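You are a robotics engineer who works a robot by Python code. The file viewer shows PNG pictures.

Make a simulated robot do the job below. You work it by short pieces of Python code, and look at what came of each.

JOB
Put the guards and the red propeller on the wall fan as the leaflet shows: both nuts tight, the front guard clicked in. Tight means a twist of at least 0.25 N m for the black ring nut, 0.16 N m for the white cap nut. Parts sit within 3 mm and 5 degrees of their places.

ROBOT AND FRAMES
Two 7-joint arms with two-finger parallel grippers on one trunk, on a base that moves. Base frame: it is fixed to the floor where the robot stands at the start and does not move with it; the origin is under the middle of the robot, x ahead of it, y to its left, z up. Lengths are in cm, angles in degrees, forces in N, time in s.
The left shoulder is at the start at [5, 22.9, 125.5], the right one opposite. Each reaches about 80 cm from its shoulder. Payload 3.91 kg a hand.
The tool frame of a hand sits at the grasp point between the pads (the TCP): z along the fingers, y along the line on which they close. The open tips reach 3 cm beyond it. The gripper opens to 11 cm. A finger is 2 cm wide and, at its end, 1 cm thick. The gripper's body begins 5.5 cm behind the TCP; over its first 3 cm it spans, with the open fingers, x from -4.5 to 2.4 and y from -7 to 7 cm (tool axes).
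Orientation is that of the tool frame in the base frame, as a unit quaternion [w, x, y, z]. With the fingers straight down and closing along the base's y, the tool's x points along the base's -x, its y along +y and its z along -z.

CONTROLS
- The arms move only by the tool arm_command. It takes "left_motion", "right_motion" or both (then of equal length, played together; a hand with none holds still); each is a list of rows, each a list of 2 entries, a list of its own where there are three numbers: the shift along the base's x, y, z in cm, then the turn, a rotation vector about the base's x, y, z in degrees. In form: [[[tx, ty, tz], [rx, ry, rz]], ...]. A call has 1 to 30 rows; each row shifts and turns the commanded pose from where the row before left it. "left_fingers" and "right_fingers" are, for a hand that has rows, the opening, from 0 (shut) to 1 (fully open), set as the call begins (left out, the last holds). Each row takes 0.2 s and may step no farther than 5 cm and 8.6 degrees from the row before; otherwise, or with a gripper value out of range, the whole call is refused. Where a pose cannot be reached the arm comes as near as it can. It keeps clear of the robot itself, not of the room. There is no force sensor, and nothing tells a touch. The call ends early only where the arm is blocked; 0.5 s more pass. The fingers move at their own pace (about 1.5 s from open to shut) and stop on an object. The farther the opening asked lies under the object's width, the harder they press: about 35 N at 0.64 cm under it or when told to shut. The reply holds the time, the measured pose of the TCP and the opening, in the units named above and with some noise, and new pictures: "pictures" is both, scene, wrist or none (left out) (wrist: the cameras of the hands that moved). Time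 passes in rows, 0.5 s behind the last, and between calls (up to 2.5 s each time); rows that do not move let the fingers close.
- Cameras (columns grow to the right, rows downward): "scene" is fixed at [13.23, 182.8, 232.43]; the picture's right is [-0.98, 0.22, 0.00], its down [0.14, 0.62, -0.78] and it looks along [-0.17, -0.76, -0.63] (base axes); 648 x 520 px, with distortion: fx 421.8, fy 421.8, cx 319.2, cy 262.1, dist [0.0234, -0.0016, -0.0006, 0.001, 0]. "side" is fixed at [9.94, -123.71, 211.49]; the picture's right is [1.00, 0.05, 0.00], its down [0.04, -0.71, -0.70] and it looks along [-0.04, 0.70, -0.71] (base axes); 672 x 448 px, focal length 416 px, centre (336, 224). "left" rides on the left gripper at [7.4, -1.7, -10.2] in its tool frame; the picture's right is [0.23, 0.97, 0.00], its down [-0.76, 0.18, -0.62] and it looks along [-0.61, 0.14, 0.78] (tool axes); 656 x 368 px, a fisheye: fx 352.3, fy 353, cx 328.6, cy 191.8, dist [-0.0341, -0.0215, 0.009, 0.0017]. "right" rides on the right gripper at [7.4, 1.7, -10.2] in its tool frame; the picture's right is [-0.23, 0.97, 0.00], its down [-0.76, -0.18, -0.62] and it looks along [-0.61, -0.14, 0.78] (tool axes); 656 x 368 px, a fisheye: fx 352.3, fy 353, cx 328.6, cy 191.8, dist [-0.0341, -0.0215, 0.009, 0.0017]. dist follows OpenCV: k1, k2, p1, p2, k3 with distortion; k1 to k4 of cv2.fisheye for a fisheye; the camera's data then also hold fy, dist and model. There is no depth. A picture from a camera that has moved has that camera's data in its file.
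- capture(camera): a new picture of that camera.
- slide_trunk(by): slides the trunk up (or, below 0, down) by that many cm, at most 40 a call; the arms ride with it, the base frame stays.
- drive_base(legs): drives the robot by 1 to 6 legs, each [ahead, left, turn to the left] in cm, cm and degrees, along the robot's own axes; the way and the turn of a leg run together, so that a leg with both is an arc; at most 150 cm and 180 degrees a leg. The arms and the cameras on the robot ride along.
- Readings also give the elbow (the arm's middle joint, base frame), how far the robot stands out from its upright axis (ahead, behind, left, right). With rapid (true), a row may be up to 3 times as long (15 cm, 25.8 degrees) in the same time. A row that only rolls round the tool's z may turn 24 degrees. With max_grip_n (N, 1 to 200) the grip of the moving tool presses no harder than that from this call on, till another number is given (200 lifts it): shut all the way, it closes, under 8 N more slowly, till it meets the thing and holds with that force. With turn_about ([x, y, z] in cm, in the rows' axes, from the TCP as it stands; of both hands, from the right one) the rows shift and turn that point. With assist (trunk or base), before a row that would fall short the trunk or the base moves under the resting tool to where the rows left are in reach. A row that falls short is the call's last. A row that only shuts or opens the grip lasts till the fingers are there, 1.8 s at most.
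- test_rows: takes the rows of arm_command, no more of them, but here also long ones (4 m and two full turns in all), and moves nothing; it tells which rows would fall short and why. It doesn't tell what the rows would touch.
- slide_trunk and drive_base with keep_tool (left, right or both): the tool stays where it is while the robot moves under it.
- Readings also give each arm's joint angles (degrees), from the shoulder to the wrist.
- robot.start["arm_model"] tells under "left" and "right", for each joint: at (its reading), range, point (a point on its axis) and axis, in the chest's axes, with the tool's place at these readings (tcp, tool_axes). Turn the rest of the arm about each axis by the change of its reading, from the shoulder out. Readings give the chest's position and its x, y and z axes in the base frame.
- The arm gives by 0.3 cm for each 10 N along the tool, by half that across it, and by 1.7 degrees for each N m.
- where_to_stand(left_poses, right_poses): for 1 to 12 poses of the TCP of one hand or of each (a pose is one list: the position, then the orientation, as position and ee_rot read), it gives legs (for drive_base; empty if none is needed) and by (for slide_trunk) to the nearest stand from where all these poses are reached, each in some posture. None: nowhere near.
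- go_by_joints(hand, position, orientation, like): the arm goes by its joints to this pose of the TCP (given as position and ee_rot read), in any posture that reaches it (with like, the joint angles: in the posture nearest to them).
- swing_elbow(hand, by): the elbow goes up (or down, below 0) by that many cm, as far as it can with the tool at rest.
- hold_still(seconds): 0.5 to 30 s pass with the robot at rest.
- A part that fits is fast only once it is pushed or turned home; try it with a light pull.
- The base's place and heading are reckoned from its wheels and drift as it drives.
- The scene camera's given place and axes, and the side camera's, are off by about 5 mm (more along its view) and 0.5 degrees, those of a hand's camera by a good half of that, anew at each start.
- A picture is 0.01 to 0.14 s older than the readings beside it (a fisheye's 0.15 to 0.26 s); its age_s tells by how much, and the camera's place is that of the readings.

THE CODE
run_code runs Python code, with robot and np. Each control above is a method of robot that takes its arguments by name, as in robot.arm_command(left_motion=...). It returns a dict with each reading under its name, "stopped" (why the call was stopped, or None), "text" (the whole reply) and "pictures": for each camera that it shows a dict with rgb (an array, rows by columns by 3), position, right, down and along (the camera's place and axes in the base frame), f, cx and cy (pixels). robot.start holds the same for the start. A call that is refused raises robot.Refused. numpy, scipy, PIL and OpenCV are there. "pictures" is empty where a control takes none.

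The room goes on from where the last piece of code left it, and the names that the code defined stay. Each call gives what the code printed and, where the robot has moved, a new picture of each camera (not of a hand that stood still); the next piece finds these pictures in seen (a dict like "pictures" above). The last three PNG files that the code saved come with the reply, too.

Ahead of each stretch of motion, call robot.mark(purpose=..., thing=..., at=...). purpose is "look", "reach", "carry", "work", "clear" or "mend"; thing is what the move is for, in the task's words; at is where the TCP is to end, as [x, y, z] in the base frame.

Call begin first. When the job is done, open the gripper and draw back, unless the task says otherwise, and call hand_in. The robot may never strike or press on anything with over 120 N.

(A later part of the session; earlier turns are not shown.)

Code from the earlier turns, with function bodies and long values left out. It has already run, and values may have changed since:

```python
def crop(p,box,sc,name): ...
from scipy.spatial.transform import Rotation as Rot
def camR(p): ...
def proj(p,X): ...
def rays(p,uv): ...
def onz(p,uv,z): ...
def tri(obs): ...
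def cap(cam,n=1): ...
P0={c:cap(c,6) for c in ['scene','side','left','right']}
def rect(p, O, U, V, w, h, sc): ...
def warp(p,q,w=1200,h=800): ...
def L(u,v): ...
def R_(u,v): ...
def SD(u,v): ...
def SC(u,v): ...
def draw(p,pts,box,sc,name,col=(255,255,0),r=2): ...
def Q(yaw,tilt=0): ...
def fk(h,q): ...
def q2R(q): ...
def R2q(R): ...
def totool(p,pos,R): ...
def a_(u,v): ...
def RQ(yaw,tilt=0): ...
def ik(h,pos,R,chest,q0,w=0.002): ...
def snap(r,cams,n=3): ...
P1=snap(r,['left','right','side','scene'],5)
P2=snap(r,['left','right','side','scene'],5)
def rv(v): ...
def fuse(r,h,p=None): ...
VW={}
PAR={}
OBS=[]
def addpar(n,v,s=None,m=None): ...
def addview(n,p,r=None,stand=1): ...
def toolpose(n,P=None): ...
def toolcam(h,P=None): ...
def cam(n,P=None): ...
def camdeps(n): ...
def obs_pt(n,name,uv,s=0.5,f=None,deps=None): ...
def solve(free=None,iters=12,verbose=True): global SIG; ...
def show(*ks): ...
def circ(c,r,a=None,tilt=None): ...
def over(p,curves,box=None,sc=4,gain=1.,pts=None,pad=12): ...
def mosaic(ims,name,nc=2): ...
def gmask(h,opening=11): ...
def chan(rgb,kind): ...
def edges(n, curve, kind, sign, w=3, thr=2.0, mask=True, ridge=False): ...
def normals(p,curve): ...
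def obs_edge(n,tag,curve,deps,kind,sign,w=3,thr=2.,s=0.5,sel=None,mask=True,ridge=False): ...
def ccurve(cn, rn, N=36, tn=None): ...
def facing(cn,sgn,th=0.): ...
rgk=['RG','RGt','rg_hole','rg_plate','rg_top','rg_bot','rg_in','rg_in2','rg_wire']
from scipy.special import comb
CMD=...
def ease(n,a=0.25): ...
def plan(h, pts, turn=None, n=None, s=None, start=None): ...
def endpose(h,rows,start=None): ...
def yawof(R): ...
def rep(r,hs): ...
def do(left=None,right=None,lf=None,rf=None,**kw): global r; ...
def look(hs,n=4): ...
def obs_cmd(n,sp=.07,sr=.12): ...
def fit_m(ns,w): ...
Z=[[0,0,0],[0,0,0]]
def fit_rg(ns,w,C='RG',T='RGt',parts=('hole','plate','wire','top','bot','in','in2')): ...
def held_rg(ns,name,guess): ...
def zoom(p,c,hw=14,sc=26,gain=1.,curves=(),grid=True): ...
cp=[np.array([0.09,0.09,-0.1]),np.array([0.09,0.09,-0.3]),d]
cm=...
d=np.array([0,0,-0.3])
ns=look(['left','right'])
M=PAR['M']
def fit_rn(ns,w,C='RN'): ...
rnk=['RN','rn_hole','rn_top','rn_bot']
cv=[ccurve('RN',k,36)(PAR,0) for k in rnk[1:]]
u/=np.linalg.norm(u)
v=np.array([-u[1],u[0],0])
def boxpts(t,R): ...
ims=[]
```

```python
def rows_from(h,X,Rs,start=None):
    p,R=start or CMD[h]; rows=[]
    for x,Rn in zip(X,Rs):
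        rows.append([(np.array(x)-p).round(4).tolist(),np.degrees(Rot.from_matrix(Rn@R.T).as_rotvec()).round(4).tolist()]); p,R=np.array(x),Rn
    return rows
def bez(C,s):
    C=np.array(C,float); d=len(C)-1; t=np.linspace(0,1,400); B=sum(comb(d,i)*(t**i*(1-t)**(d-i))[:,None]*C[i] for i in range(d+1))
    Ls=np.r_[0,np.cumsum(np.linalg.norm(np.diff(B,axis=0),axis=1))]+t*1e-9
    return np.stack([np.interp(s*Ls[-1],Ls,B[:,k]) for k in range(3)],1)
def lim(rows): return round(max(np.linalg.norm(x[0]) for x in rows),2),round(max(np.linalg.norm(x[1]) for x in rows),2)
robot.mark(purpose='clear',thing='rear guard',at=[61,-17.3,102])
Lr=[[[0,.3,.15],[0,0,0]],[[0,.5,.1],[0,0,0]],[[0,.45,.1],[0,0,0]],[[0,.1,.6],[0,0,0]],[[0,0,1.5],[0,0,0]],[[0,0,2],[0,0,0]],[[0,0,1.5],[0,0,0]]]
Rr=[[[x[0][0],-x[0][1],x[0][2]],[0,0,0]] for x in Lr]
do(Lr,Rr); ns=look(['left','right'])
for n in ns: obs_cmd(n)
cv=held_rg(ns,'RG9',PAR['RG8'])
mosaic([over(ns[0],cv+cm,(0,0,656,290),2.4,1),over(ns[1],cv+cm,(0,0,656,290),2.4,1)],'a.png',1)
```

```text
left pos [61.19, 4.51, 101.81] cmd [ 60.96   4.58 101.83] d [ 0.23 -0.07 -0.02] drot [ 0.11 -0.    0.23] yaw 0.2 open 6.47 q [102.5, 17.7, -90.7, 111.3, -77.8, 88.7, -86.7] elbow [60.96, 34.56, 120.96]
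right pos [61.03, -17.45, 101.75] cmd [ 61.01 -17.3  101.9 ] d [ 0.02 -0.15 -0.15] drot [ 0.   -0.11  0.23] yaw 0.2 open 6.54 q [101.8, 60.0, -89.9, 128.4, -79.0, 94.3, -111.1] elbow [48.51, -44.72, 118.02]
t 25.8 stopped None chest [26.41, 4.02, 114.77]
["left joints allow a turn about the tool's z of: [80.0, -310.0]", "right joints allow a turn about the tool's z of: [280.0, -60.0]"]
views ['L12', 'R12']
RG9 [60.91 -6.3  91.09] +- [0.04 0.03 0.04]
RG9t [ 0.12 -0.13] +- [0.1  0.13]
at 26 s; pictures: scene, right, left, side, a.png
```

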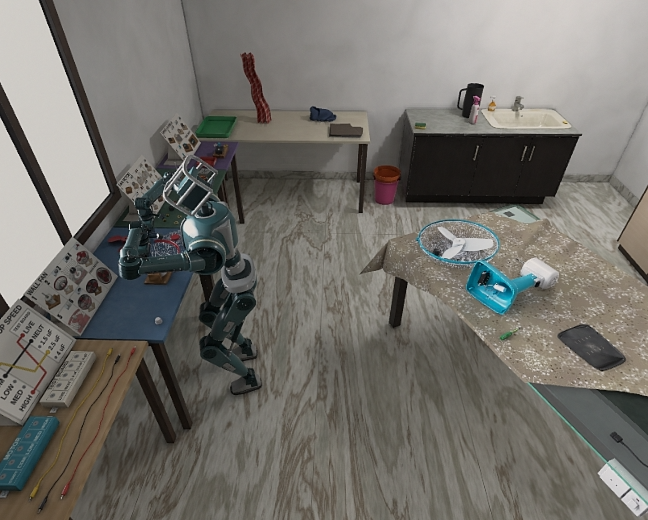

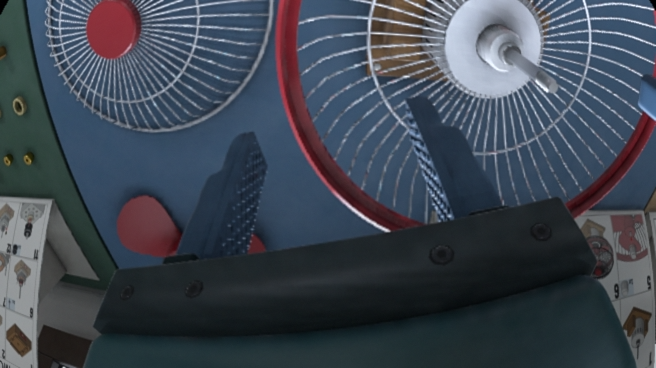

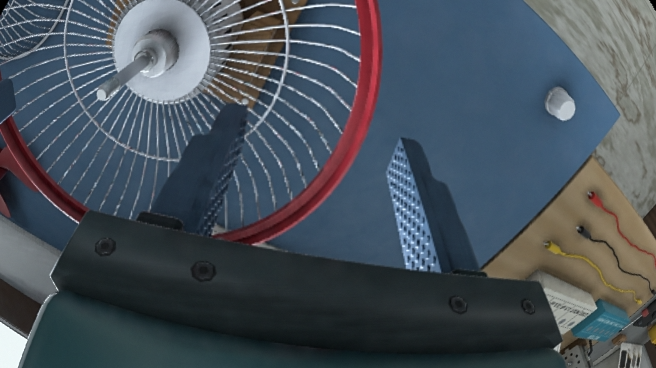

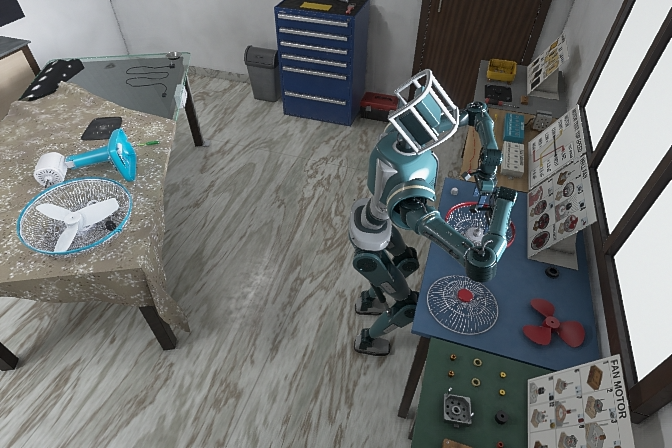

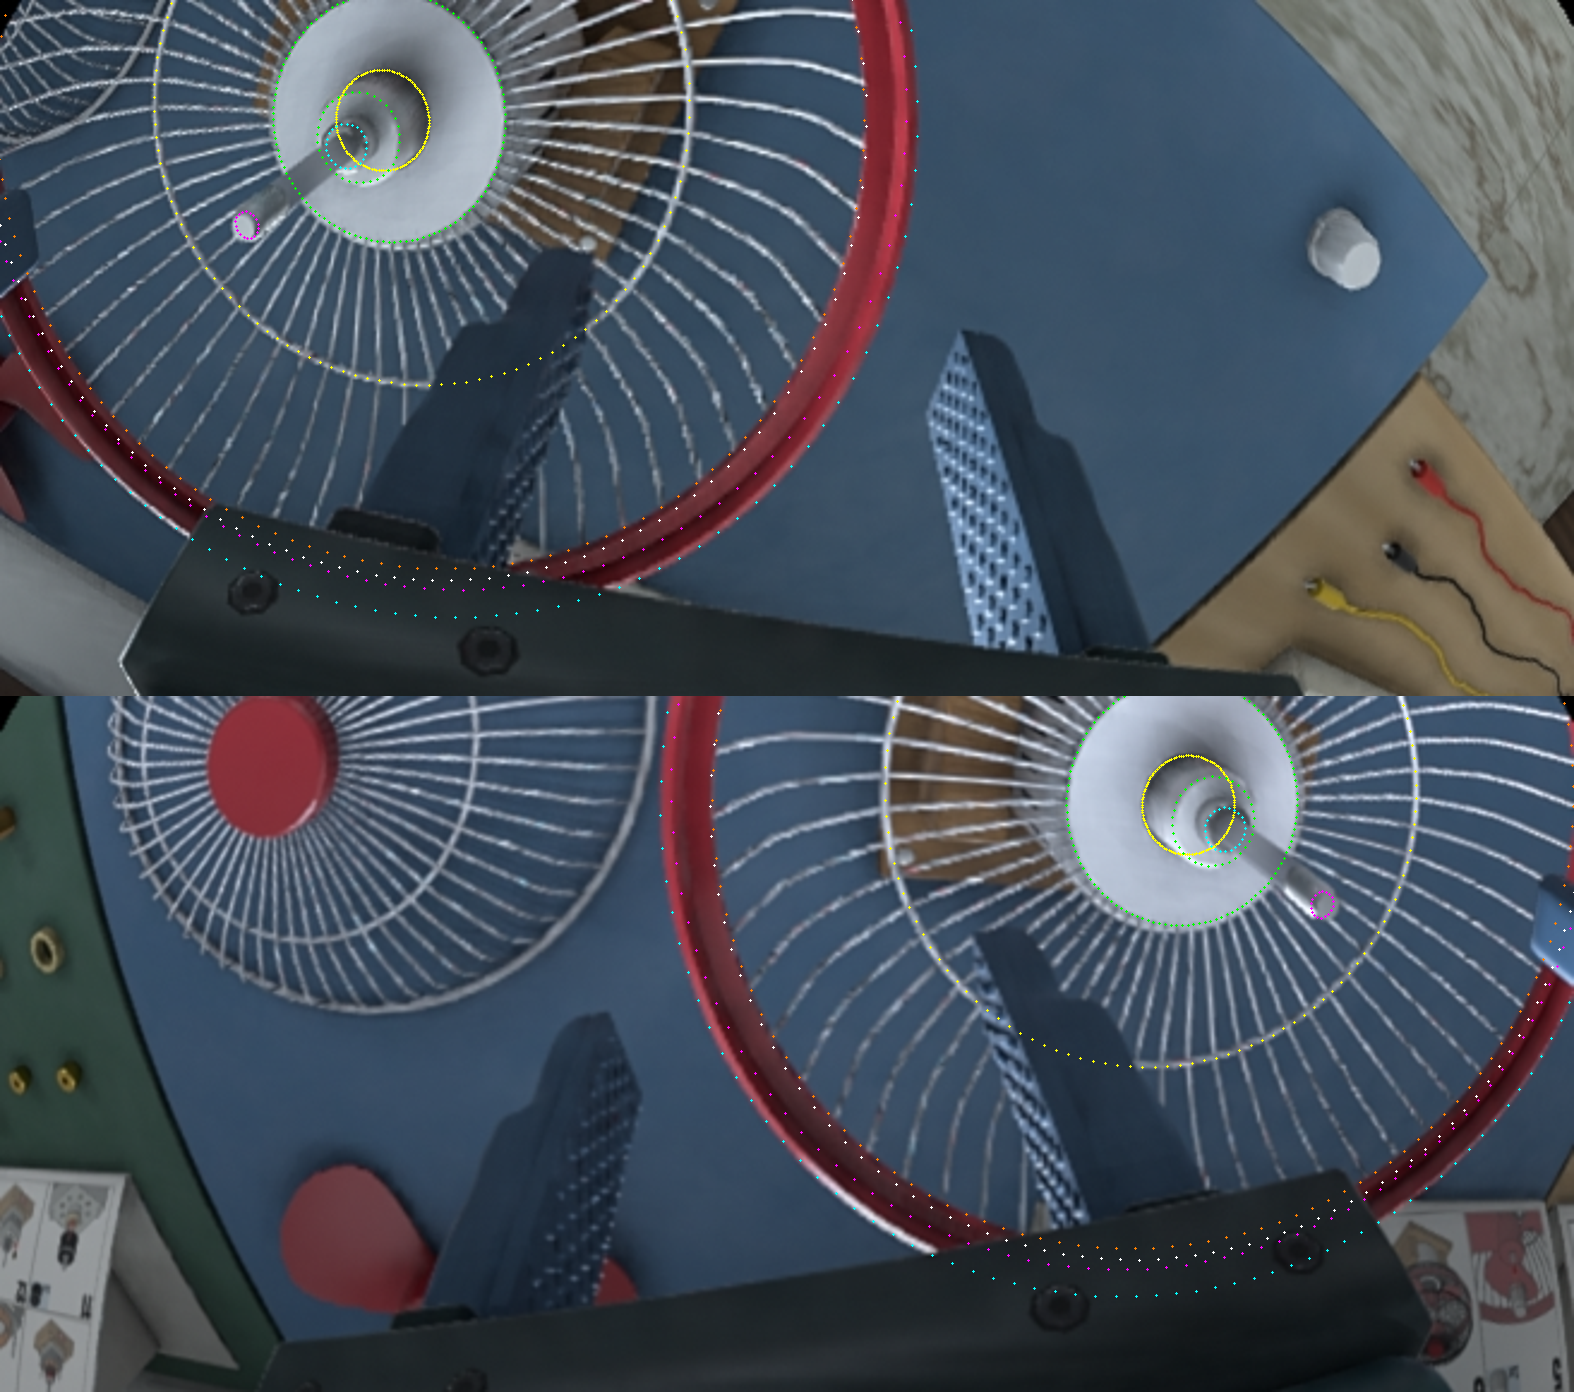

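```python
obs_pt('L12','tip',a_(245,227),.5); obs_pt('R12','tip',a_(1324,904-696),.5); obs_pt('R12','sf_',a_(906,858-696),.7); obs_pt('L12','sfp',a_(588,243),.7); obs_pt('L12','cnp',a_(1487,276),.7); obs_pt('R12','g1',a_(47,949-696),.7)
solve(verbose=False)
def toolview(h,t,R):
    o=toolcam(h); o['position']=t+R@o['position']
    for k in ('right','down','along'): o[k]=R@o[k]
    return o
M=PAR['M']; WL=np.array([62,17.,108]); print(proj(toolview('left',WL,RQ(-20)),[[M[0],M[1],z] for z in (91,93,98,102)]))
TILT=7; YN=75.3
Rn=RQ(YN,TILT); print(Rn)
nut=PAR['RN']; tipc=np.array([nut[0],nut[1],82.55])+Rn[:,2]*0.5
GN=tipc-3*Rn[:,2]-PAR['off_right'][:3]; PRE=GN-Rn[:,2]*7.5; print(GN,PRE)
n=22; s=ease(n,.22); pR=CMD['right'][0]
X=bez([pR,pR+[4,-2,2.5],PRE+[-8,-3,14],PRE+[0,-2,14],PRE],s[1:])
s2=np.r_[ease(18,.2)[1:],np.ones(4)]
Rs=[rv(np.array([.967,-.254,0])*TILT*b)@RQ((YN-360)*a) for a,b in zip(s2,s[1:])]
print(np.degrees(Rot.from_matrix(Rs[-1]@Rn.T).as_rotvec()))
Rr=rows_from('right',X,Rs)
Lr=plan('left',[CMD['left'][0]+[0,4,4],WL],RQ(-20),8)+[Z]*(n-8)
print(np.c_[X,(YN-360)*s2]); print(lim(Rr),lim(Lr))
print(robot.test_rows(left_motion=Lr,right_motion=Rr)['text'])
```

```text
[[ 86.21  92.41]
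 [ 75.45 101.38]
 [ 45.7  128.15]
 [ 19.14 154.93]]
[[-0.25 -0.97  0.03]
 [-0.96  0.25  0.12]
 [-0.12 -0.   -0.99]]
[ 90.46 -17.29  85.07] [ 90.23 -18.18  92.51]
[-0. -0. -0.]
[[  61.3   -17.43  102.07   -3.92]
 [  61.97  -17.69  102.38  -12.83]
 [  63.05  -18.01  102.78  -26.71]
 [  64.55  -18.37  103.22  -45.56]
 [  66.48  -18.75  103.69  -64.92]
 [  68.58  -19.09  104.09  -84.28]
 [  70.69  -19.37  104.42 -103.64]
 [  72.83  -19.61  104.66 -122.99]
 [  74.98  -19.8   104.83 -142.35]
 [  77.13  -19.94  104.88 -161.71]
 [  79.29  -20.03  104.81 -181.06]
 [  81.43  -20.07  104.55 -200.42]
 [  83.54  -20.04  104.06 -219.78]
 [  85.52  -19.92  103.22 -239.14]
 [  87.26  -19.7   101.96 -257.99]
 [  88.59  -19.41  100.28 -271.87]
 [  89.46  -19.08   98.34 -280.78]
 [  89.93  -18.76   96.4  -284.7 ]
 [  90.14  -18.52   94.83 -284.7 ]
 [  90.21  -18.34   93.65 -284.7 ]
 [  90.23  -18.23   92.88 -284.7 ]
 [  90.23  -18.18   92.51 -284.7 ]]
(np.float64(2.16), np.float64(19.36)) (np.float64(2.29), np.float64(3.25))
every row is in reach
at 26 s; pictures: scene, side
```

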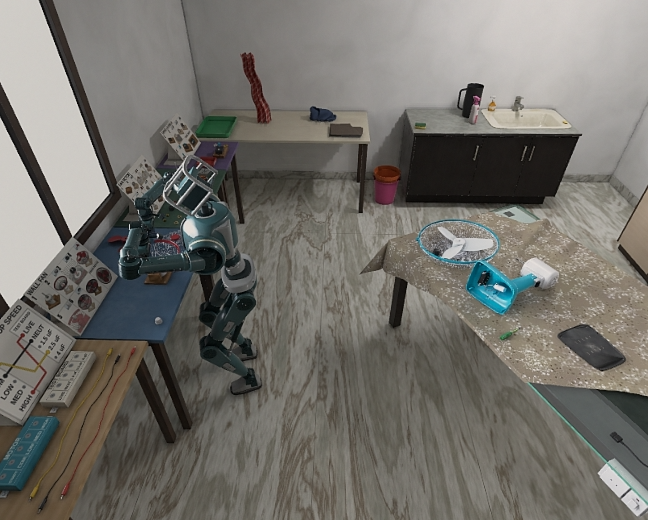

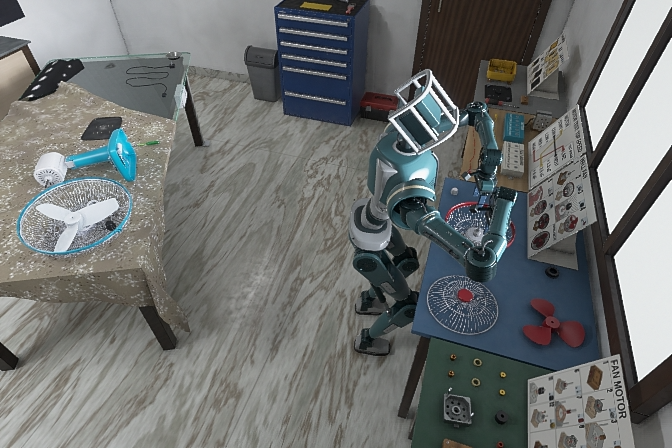

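```python
robot.mark(purpose='reach',thing='black ring nut',at=GN.round(1).tolist())
do(Lr,Rr,None,7.0,rapid=True); ns=look(['left','right'])
for n in ns: obs_cmd(n)
cv=[ccurve('RN',k,36)(PAR,0) for k in rnk[1:]]
edge=np.linspace(PAR['BR'],PAR['TR'],40)
mosaic([over(ns[1],cv+[edge],(0,0,656,368),2.4,1.2)],'a.png',1)
mosaic([zoom(ns[1],proj(cam(ns[1]),PAR['RN'])[0],55,10,2.2,cv)],'b.png',1)
```

```text
left pos [62.0, 17.04, 107.92] cmd [ 62.  17. 108.] d [ 0.    0.04 -0.08] drot [-0.13 -0.09 -0.15] yaw -20.1 open 6.47 q [106.0, 40.9, -83.1, 118.8, -70.9, 98.9, -120.2] elbow [54.97, 46.03, 121.38]
right pos [90.21, -18.32, 92.4] cmd [ 90.23 -18.18  92.51] d [-0.02 -0.14 -0.11] drot [-0.35  0.22 -0.11] yaw 75.2 open 7.04 q [91.7, 22.2, -103.8, 42.9, -73.6, 78.5, 123.7] elbow [61.25, -28.82, 114.91]
t 30.5 stopped None chest [26.49, 4.03, 114.59]
["left joints allow a turn about the tool's z of: [50.0, -320.0]", "right joints allow a turn about the tool's z of: [50.0, -290.0]"]
views ['L13', 'R13']
at 31 s; pictures: scene, right, left, side, a.png, b.png
```

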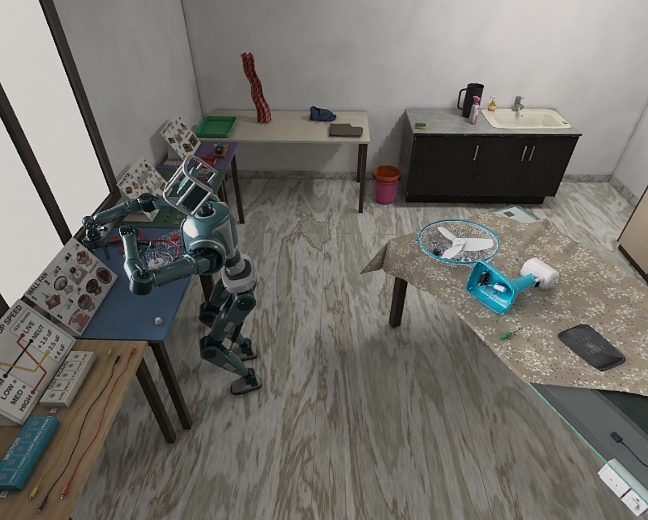

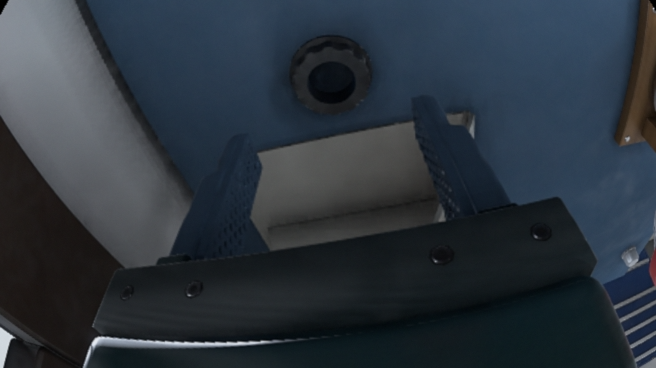

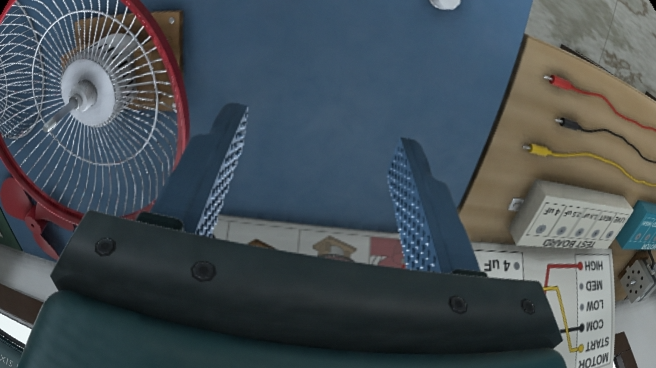

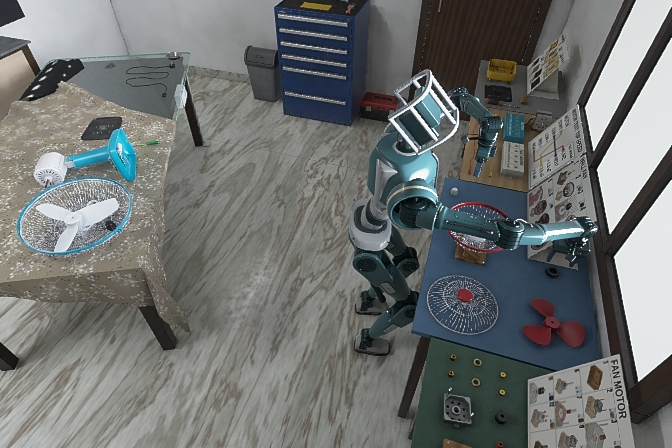

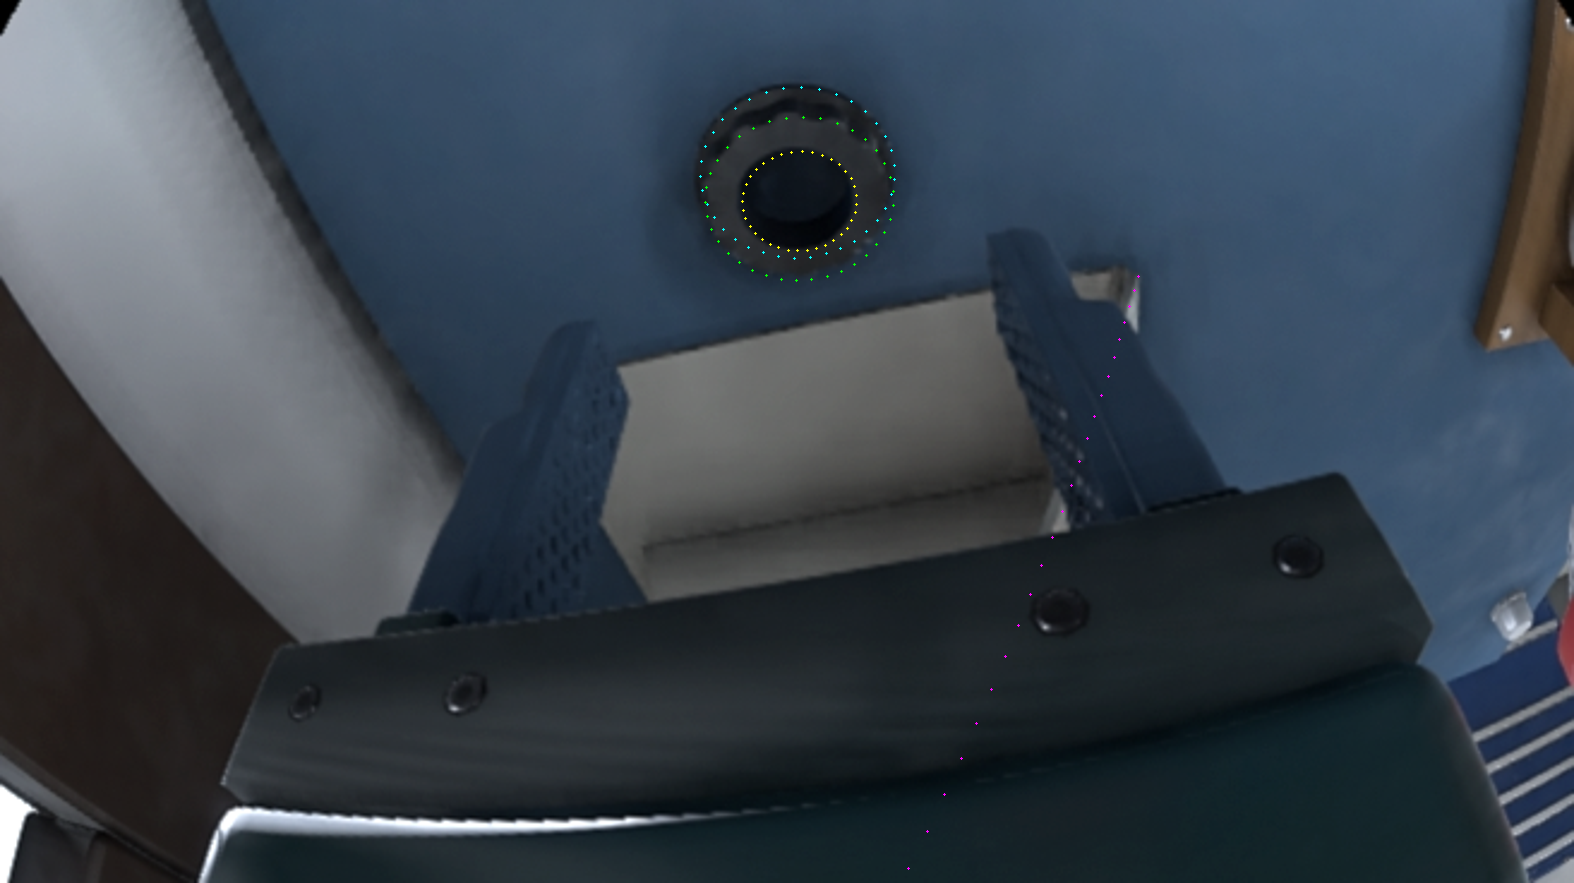

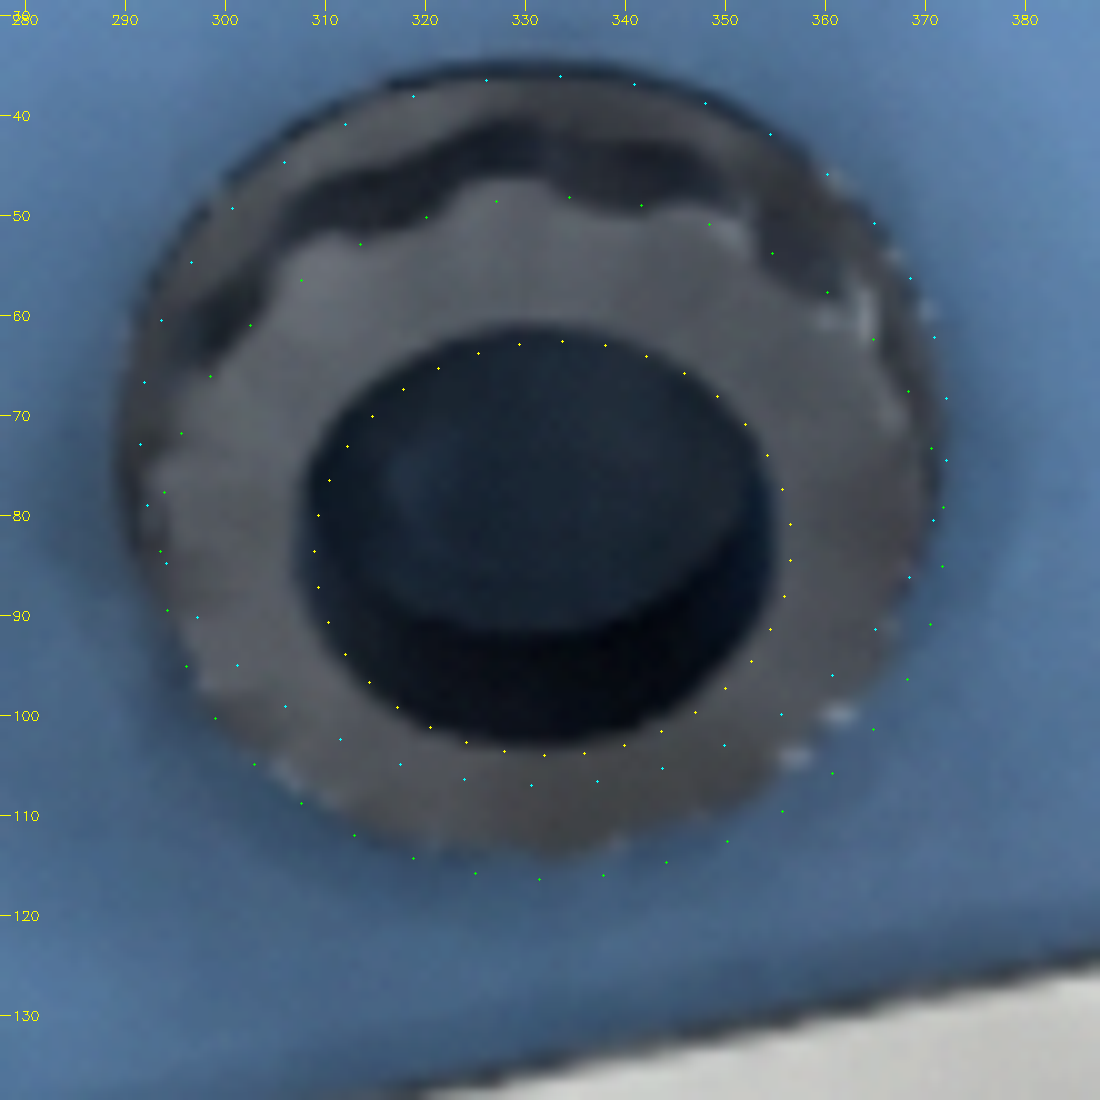

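```python
OBS[:]=[b for b in OBS if b['tag'][1]!='rn']
addpar('rn_hb',[1.41,-1.4]); OBS.append(dict(tag=('rn','same r'),deps=['rn_hb','rn_hole'],fun=lambda P:(P['rn_hb'][:1]-P['rn_hole'][:1])/.01,s=.01,c=100))
obs_pt('R13','sfp',a_(1506,333),1.); obs_pt('R13','BR',a_(1138,274),1.2); obs_pt('L13','tip',[46.5,128.3],1.)
for w in (3,2):
    fit_rn(['R13'],w); fit_rn(['R1','R2','side'],2)
    obs_edge('R13','rn_hole',ccurve('RN','rn_hole',30),['RN','rn_hole'],'R',1,w,s=.4)
    obs_edge('R13','rn_hb',ccurve('RN','rn_hb',30),['RN','rn_hb'],'B',-1,w,s=.4,sel=facing('RN',-1,.2),thr=1)
    fit_rg(['L13'],w,'RG9','RG9t',('plate','wire','top','in'))
    solve(verbose=(w==2))
show(*rnk,'rn_hb','tip','M','RG','RG9','BR','he_left','he_right','off_right','v_R13')
cv=[ccurve('RN',k,36)(PAR,0) for k in rnk[1:]+['rn_hb']]
mosaic([zoom('R13',proj(cam('R13'),PAR['RN'])[0],55,8,2.2,cv)],'b.png',1)
print(toolpose('R13')[0]-CMD['right'][0], np.degrees(Rot.from_matrix(toolpose('R13')[1]@CMD['right'][1].T).as_rotvec()))
E=onz(cam('R13'),[a_(700,347),a_(900,306)],81.9); print(E,(E-PAR['RN'])@v)
```

```text
big ('side', 'BL') 1.58
  big ('R1', 'gd') 1.24
  big ('L8', 'rg_hole') 1.35
  big ('L8', 'rg_plate') 1.59
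  big ('L8', 'rg_top') 2.4
  big ('L8', 'tip') 1.65
RN [ 90.64 -17.03  83.15] +- [0.05 0.04 0.13]
rn_hole [1.43 0.  ] +- [0.01 0.  ]
rn_top [ 2.37 -0.  ] +- [0.02 0.  ]
rn_bot [ 2.57 -1.46] +- [0.03 0.07]
rn_hb [ 1.43 -1.45] +- [0.01 0.03]
tip [60.95 -6.29 98.06] +- [0.06 0.02 0.11]
M [60.95 -6.3  90.81] +- [0.06 0.02 0.12]
RG [75.56 20.64 81.96] +- [0.06 0.03 0.12]
RG9 [60.98 -6.33 91.02] +- [0.06 0.02 0.12]
BR [ 83.01 -10.03  82.19] +- [0.07 0.05 0.13]
he_left [-0.06  0.26  0.28 -0.11 -0.03 -0.24] +- [0.06 0.02 0.11 0.04 0.07 0.06]
he_right [-0.18 -0.04 -0.02  0.25 -0.23  0.39] +- [0.06 0.02 0.11 0.04 0.06 0.05]
off_right [ 0.05 -0.02 -0.05 -0.04 -0.    0.15] +- [0.03 0.04 0.04 0.06 0.06 0.06]
v_R13 [-0.02  0.05 -0.01  0.06 -0.02  0.03] +- [0.04 0.04 0.04 0.06 0.06 0.06]
[ 0.07 -0.04 -0.09] [-0.27  0.14 -0.  ]
[[ 95.67 -13.49  81.9 ]
 [ 89.88 -11.97  81.9 ]] [4.7 4.7]
at 31 s; pictures: b.png
```

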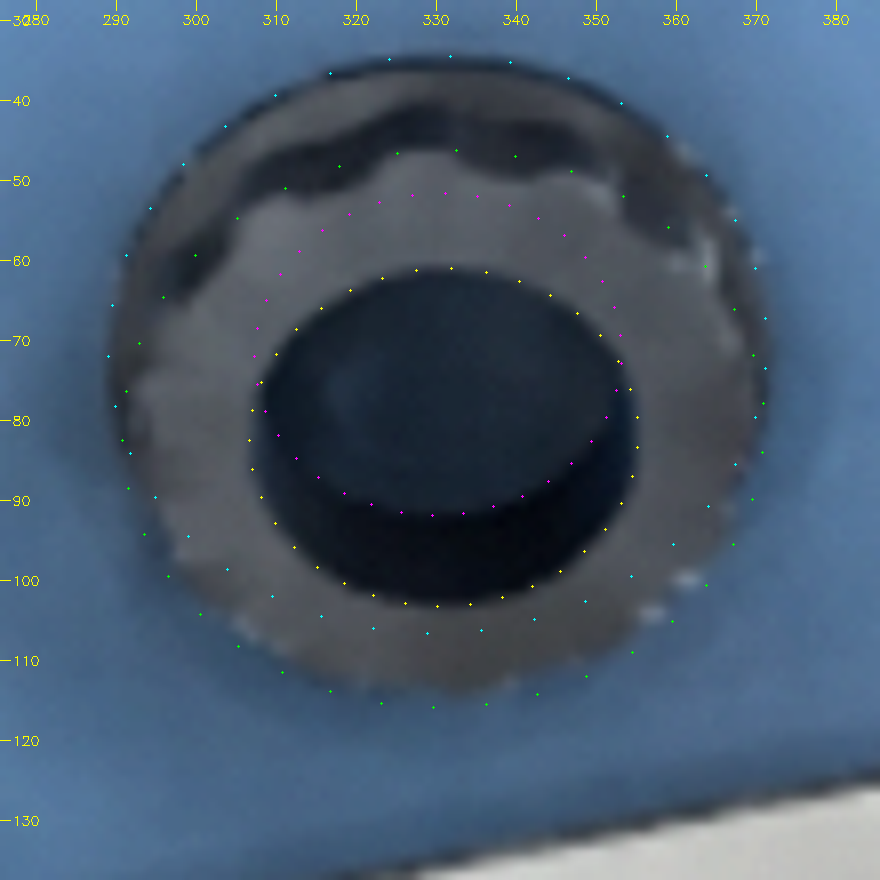

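```python
nut=PAR['RN']; offR=np.array([0.06,-0.03,-0.08])
tipc=np.array([nut[0],nut[1],82.65])+Rn[:,2]*0.45
GN=tipc-3*Rn[:,2]-offR; print(GN,tipc)
Rr=plan('right',[GN],None,7); print(robot.test_rows(right_motion=Rr)['text'])
do(None,Rr,None,6.2)
do(None,[Z],None,0,max_grip_n=18); ns=look(['right'])
mosaic([over(ns[0],cv,(160,0,500,260),4,2)],'a.png',1)
```

```text
[ 90.5  -17.3   85.26] [ 90.65 -16.97  82.2 ]
every row is in reach
right pos [90.49, -17.23, 85.32] cmd [ 90.5  -17.3   85.26] d [-0.01  0.07  0.06] drot [-0.35  0.22 -0.11] yaw 75.2 open 6.26 q [83.9, 17.4, -103.9, 34.4, -74.2, 73.0, 119.9] elbow [61.4, -26.05, 111.14]
t 32.2 stopped None chest [26.49, 4.04, 114.59]
["right joints allow a turn about the tool's z of: [50.0, -290.0]"]
right pos [90.55, -17.23, 85.34] cmd [ 90.5  -17.3   85.26] d [0.05 0.07 0.08] drot [-0.12  0.09  0.14] yaw 75.4 open 4.58 q [84.0, 17.3, -103.8, 34.4, -74.2, 73.1, 119.9] elbow [61.4, -26.05, 111.14]
t 33.6 stopped None chest [26.48, 4.05, 114.59]
["right joints allow a turn about the tool's z of: [50.0, -290.0]"]
views ['R14']
at 34 s; pictures: scene, right, side, a.png
```

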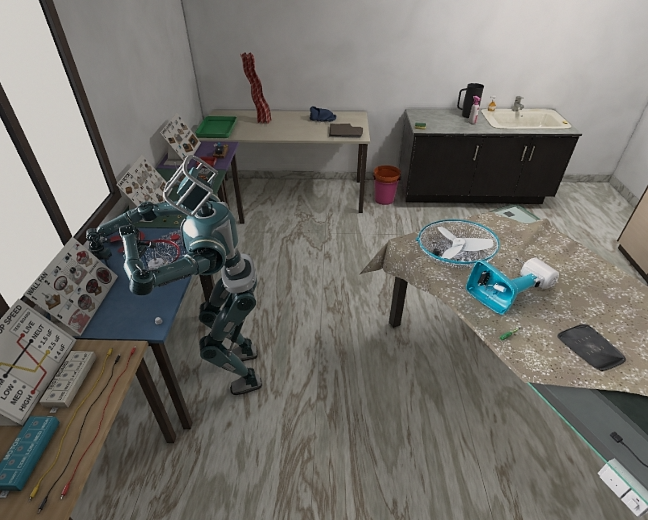

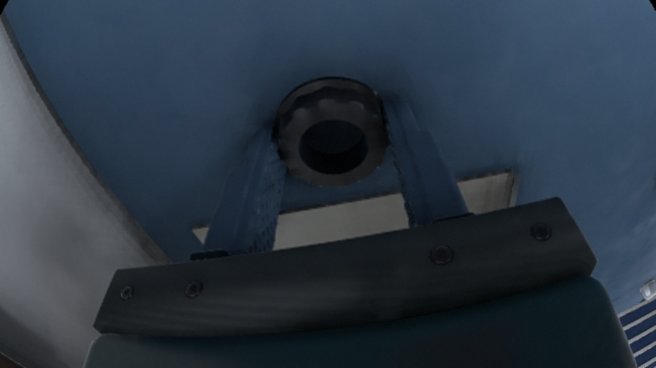

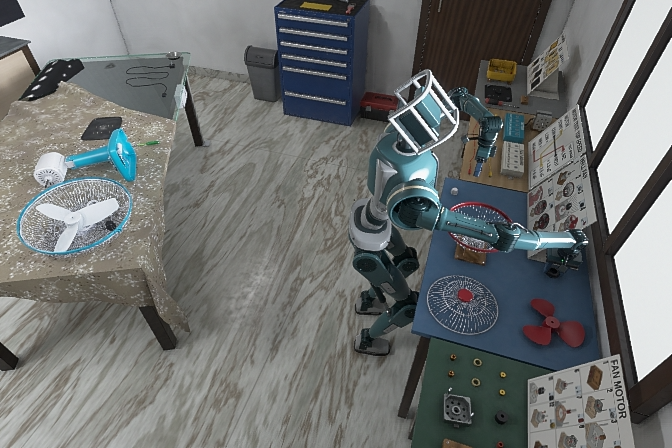

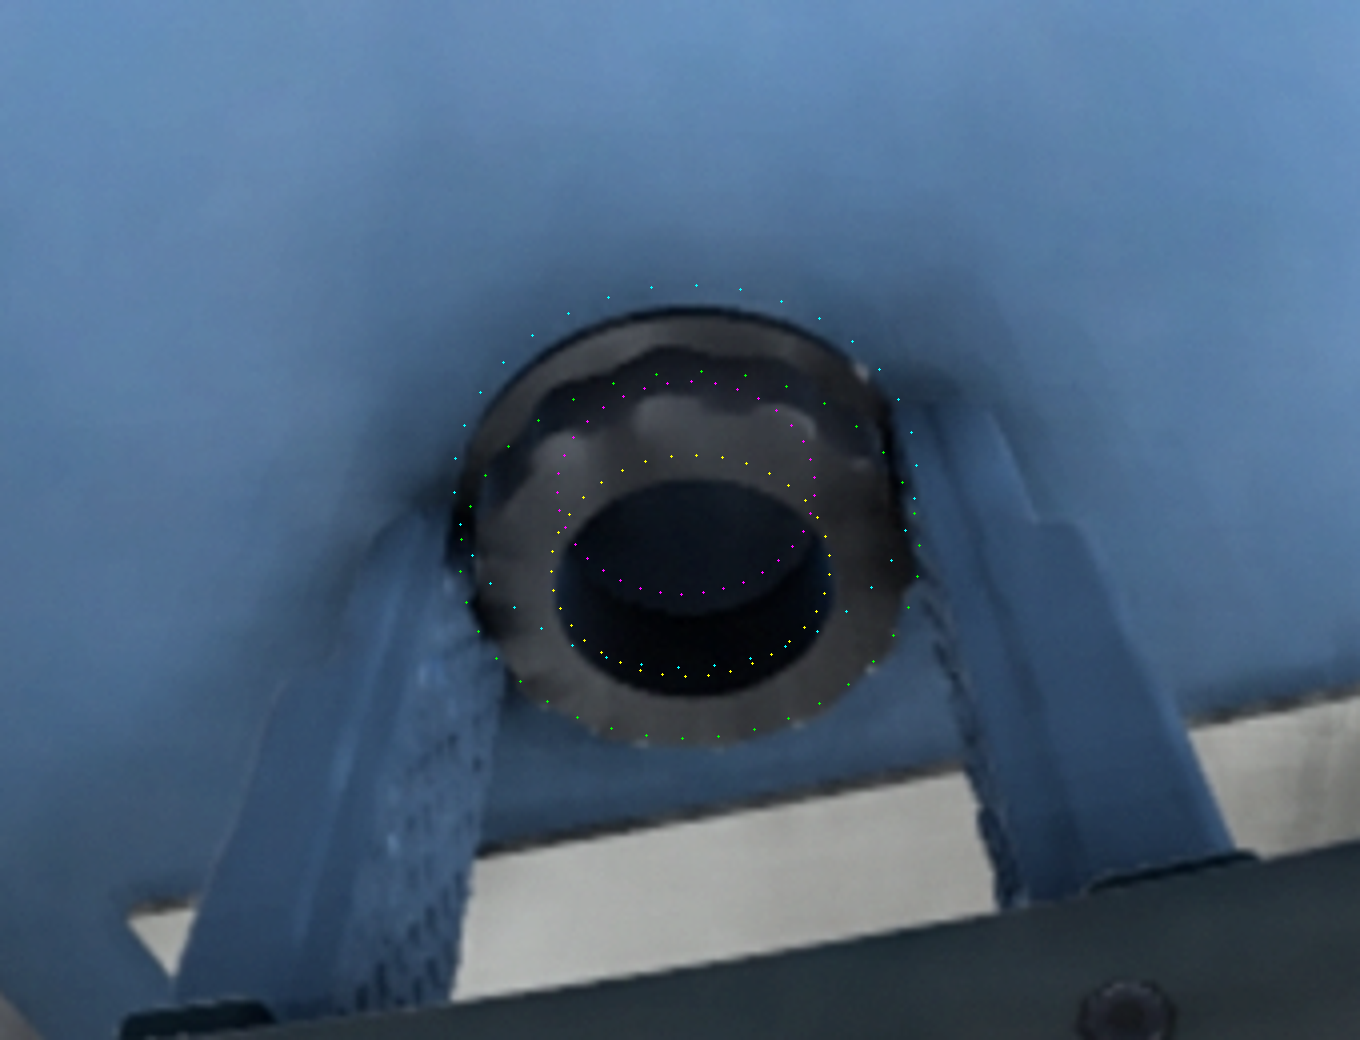

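```python
def hcurve(n,cn,rn,N=30):
    # circle of a held part; cn = [x,y,z,tiltx,tilty] in the tool frame, the part's up axis being the tool's -z when untilted
    a=np.arange(N)*360/N
    def f(P,dr,da=0):
        t,R=toolpose(n,P); c=P[cn]; X=circ([0,0,-P[rn][1]],P[rn][0]+dr,a+da)@rv([c[3],c[4],0]).T+c[:3]
        return X@R.T+t
    return f
def hpose(n,cn,tR=None):
    t,R=tR or toolpose(n); c=PAR[cn]; return t+R@c[:3], R@rv([c[3],c[4],0])@np.array([0,0,-1.])
def hfacing(n,cn,sgn,th=0.):
    def sel(p,X):
        c,ax=hpose(n,cn); o=X-c; o-=np.outer(o@ax,ax); o/=np.linalg.norm(o,axis=1,keepdims=True); d=p['position']-X; d/=np.linalg.norm(d,axis=1,keepdims=True)
        return sgn*(o*d).sum(1)>th
    return sel
def fit_hn(n,cn,w):
    obs_edge(n,'h_hole',hcurve(n,cn,'rn_hole'),[cn,'rn_hole'],'R',1,w,s=.4,mask=False)
    obs_edge(n,'h_hb',hcurve(n,cn,'rn_hb'),[cn,'rn_hb'],'B',-1,w,s=.5,sel=hfacing(n,cn,-1,.35),thr=1,mask=False)
    obs_edge(n,'h_bot',hcurve(n,cn,'rn_bot'),[cn,'rn_bot'],'B',1,w,s=.5,sel=hfacing(n,cn,1,.2),mask=False)
t,R=toolpose('R14'); c0=R.T@(PAR['RN']+v*.28-t); up=R.T@[0,0,1]; print(c0,up)
addpar('HN',list(c0)+[0,np.degrees(-up[0])],[1,1,1,5,5]); print(hpose('R14','HN'))
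for w in (5,3,2): fit_hn('R14','HN',w); solve(['HN'],verbose=(w==2))
show('HN'); print(hpose('R14','HN'))
cv=[hcurve('R14','HN',k)(PAR,0) for k in rnk[1:]+['rn_hb']]
mosaic([zoom('R14',[333,132],70,7,2.2,cv)],'a.png',1)
```

```text
[-0.32  0.02  2.25] [-0.12  0.   -0.99]
(array([ 90.71, -16.76,  83.15]), array([ 0., -0.,  1.]))
HN [-0.22  0.02  2.07 -0.1   6.84] +- [0.01 0.01 0.03 0.34 0.25]
(array([ 90.68, -16.87,  83.32]), array([0., 0., 1.]))
at 34 s; pictures: a.png
```

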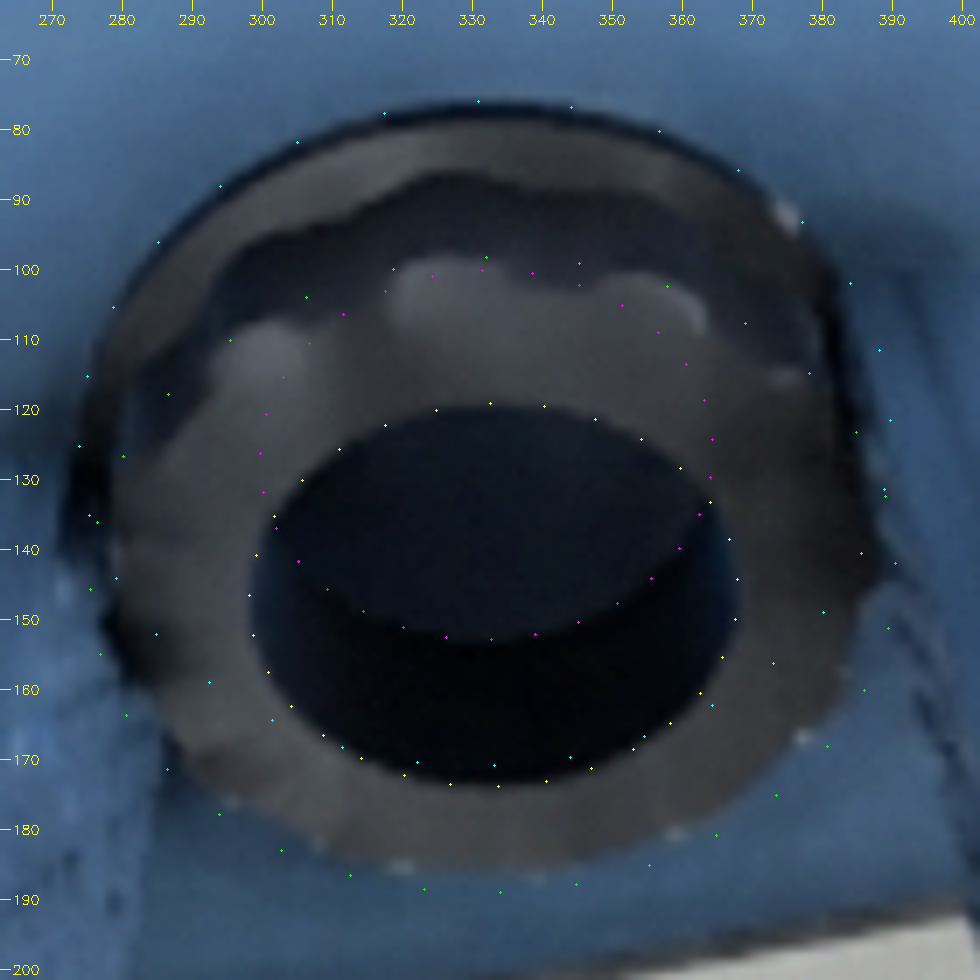

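```python
obs_cmd('R14'); obs_pt('R14','BR',[520.5,168.5],2.)
def f_on(P):
    t,R=toolpose('R14',P); return np.array([((t+R@P['HN'][:3])[2]-P['RN'][2])/.02])
OBS.append(dict(tag=('R14','on table'),deps=['v_R14','HN','RN'],fun=f_on,s=.02,c=100))
OBS[:]=[b for b in OBS if b['tag'] not in (('side','BL'),('L8','rg_top'),('L8','rg_plate'),('L8','rg_hole'),('R14','BR'))]
solve(); show('HN',*rnk,'rn_hb','tip','v_R14','he_right','off_right'); print(hpose('R14','HN'))
def tool_for(cn,top,yaw):
    # tool pose that holds the part level with its reference point at top
    c=PAR[cn]; R=RQ(yaw)@rv([c[3],c[4],0]).T; return np.array(top)-R@c[:3],R
tip=PAR['tip']; Y0=66
t1,R1_=tool_for('HN',[tip[0],tip[1],tip[2]+1.45+1.3],Y0); t1=t1-PAR['off_right'][:3]; print(t1)
pR=CMD['right'][0]; n=29; s=ease(n,.15)
X=bez([pR,pR-Rn[:,2]*16,pR-Rn[:,2]*27+[-2,-1,0],t1+[14,-8,7],t1+[2,-1,6],t1],s[1:])
s2=np.r_[np.zeros(9),ease(20,.15)[1:]]
Rs=[rv([0,0,(360+Y0-YN)*a])@Rn for a in s2]
corr=Rot.from_matrix(R1_@Rs[-1].T).as_rotvec(); Rs=[rv(np.degrees(corr)*a)@R for a,R in zip(s2,Rs)]
Rr=rows_from('right',X,Rs)
print(np.c_[X,YN-360+(360+Y0-YN)*s2,(X-PAR['BR'])@u,(X-PAR['BR'])@v]); print(lim(Rr)); print(robot.test_rows(right_motion=Rr)['text'])
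```

```text
big ('R1', 'gd') 1.24
  big ('L8', 'tip') 1.18
HN [-0.24  0.01  2.09 -0.05  6.54] +- [0.05 0.02 0.12 0.34 0.35]
RN [ 90.63 -17.02  83.21] +- [0.05 0.04 0.12]
rn_hole [1.43 0.  ] +- [0.01 0.  ]
rn_top [ 2.36 -0.  ] +- [0.02 0.  ]
rn_bot [ 2.57 -1.48] +- [0.02 0.05]
rn_hb [ 1.43 -1.46] +- [0.01 0.03]
tip [60.97 -6.3  98.06] +- [0.05 0.02 0.11]
v_R14 [-0.01  0.   -0.08  0.03 -0.03  0.01] +- [0.05 0.05 0.04 0.06 0.06 0.06]
he_right [-0.2  -0.04 -0.02  0.26 -0.25  0.38] +- [0.06 0.02 0.11 0.04 0.06 0.05]
off_right [ 0.06 -0.02 -0.03 -0.06  0.02  0.15] +- [0.03 0.03 0.03 0.05 0.05 0.05]
(array([ 90.68, -16.84,  83.22]), array([ 0.  , -0.01,  1.  ]))
[ 60.73  -6.72 102.89]
[[  90.49  -17.34   85.62 -284.7     9.08   -5.17]
 [  90.46  -17.44   86.42 -284.7     9.08   -5.27]
 [  90.41  -17.59   87.63 -284.7     9.06   -5.43]
 [  90.31  -17.79   89.28 -284.7     9.02   -5.65]
 [  90.14  -18.04   91.28 -284.7     8.92   -5.93]
 [  89.91  -18.27   93.28 -284.7     8.76   -6.22]
 [  89.58  -18.48   95.27 -284.7     8.49   -6.5 ]
 [  89.14  -18.64   97.24 -284.7     8.11   -6.78]
 [  88.55  -18.75   99.18 -284.7     7.57   -7.03]
 [  87.78  -18.77  101.05 -280.05    6.82   -7.24]
 [  86.78  -18.67  102.81 -269.11    5.84   -7.4 ]
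 [  85.55  -18.43  104.4  -251.89    4.59   -7.49]
 [  84.09  -18.04  105.75 -231.53    3.08   -7.48]
 [  82.46  -17.5   106.82 -211.17    1.36   -7.37]
 [  80.72  -16.84  107.62 -190.8    -0.49   -7.17]
 [  78.92  -16.09  108.16 -170.44   -2.42   -6.9 ]
 [  77.1   -15.27  108.49 -150.08   -4.4    -6.58]
 [  75.27  -14.41  108.65 -129.71   -6.38   -6.22]
 [  73.45  -13.52  108.65 -109.35   -8.37   -5.82]
 [  71.64  -12.61  108.52  -88.99  -10.35   -5.39]
 [  69.86  -11.68  108.26  -68.62  -12.31   -4.95]
 [  68.1   -10.75  107.88  -48.26  -14.25   -4.5 ]
 [  66.38   -9.81  107.37  -27.9   -16.15   -4.03]
 [  64.7    -8.9   106.69   -7.53  -18.     -3.57]
 [  63.12   -8.02  105.79   12.83  -19.76   -3.13]
 [  61.94   -7.37  104.81   33.19  -21.06   -2.8 ]
 [  61.22   -6.97  103.91   50.41  -21.86   -2.6 ]
 [  60.86   -6.78  103.22   61.35  -22.26   -2.51]
 [  60.73   -6.72  102.89   66.    -22.4    -2.48]]
(np.float64(2.03), np.float64(20.36))
every row is in reach
at 34 s; pictures: scene, side
```

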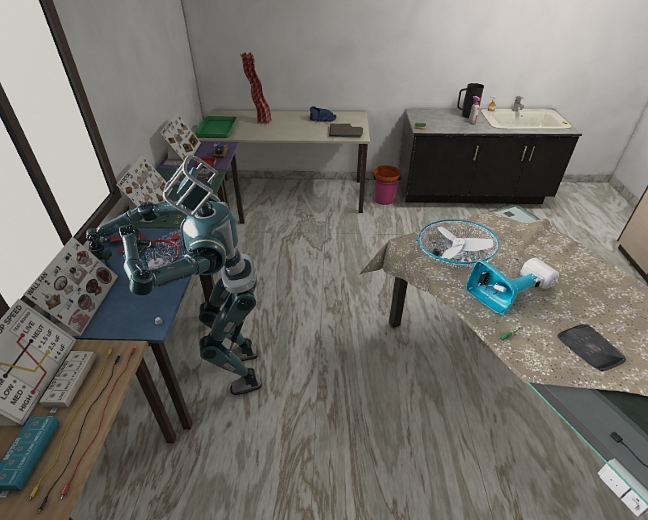

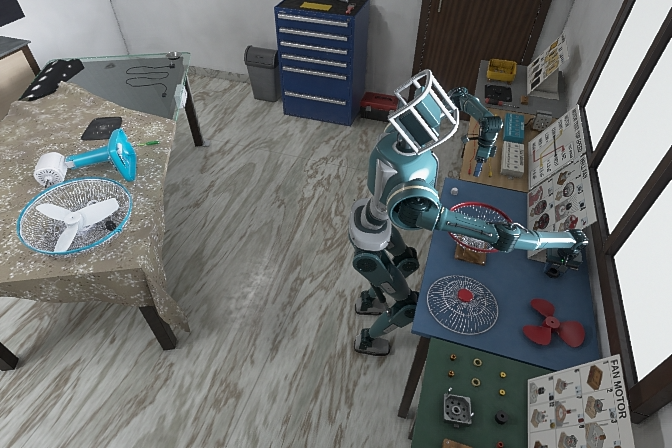

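```python
robot.mark(purpose='carry',thing='black ring nut',at=[60.7,-6.7,95.8])
do(None,Rr,rapid=True); ns=look(['right','left'])
obs_cmd(ns[0]); nR,nL=ns
addpar('HN2',PAR['HN'],[1,1,1,5,5])
for w in (5,3,2): fit_hn(nR,'HN2',w); solve(['HN2'],verbose=(w==2))
show('HN','HN2'); print(hpose(nR,'HN2'))
def axis_curves():
    M=PAR['M']; return [circ(M+[0,0,1.8],1.25,range(0,360,10)),circ([M[0],M[1],93.29],.6,range(0,360,15)),circ([M[0],M[1],PAR['tip'][2]],.3,range(0,360,20))]
cv=[hcurve(nR,'HN2',k)(PAR,0) for k in ['rn_hole','rn_bot','rn_hb']]+axis_curves()
g=[ccurve('RG9',k,120,'RG9t')(PAR,0) for k in rgk[3:]]
mosaic([over(nR,cv+g,(0,0,656,290),2.4,1.2)],'a.png',1)
mosaic([zoom(nR,[333,100],95,4,1.5,cv),zoom(nL,[48,130],48,8,1.2,cv)],'b.png',2)
```

```text
right pos [60.9, -6.64, 102.65] cmd [ 60.73  -6.72 102.89] d [ 0.17  0.08 -0.24] drot [ 0.08 -0.08  0.14] yaw 66.1 open 4.58 q [95.6, 42.4, -81.2, 126.9, -81.4, 91.3, -160.5] elbow [55.72, -38.06, 117.05]
t 39.9 stopped None chest [26.47, 3.97, 114.54]
["right joints allow a turn about the tool's z of: [360.0, -10.0]"]
views ['R15', 'L15']
HN [-0.24  0.01  2.09 -0.05  6.54] +- None
HN2 [-0.25 -0.01  2.13 -0.22  5.85] +- [0.02 0.01 0.03 0.48 0.41]
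(array([ 61.1 ,  -6.25, 100.63]), array([-0.  , -0.01,  1.  ]))
at 40 s; pictures: scene, right, side, a.png, b.png
```

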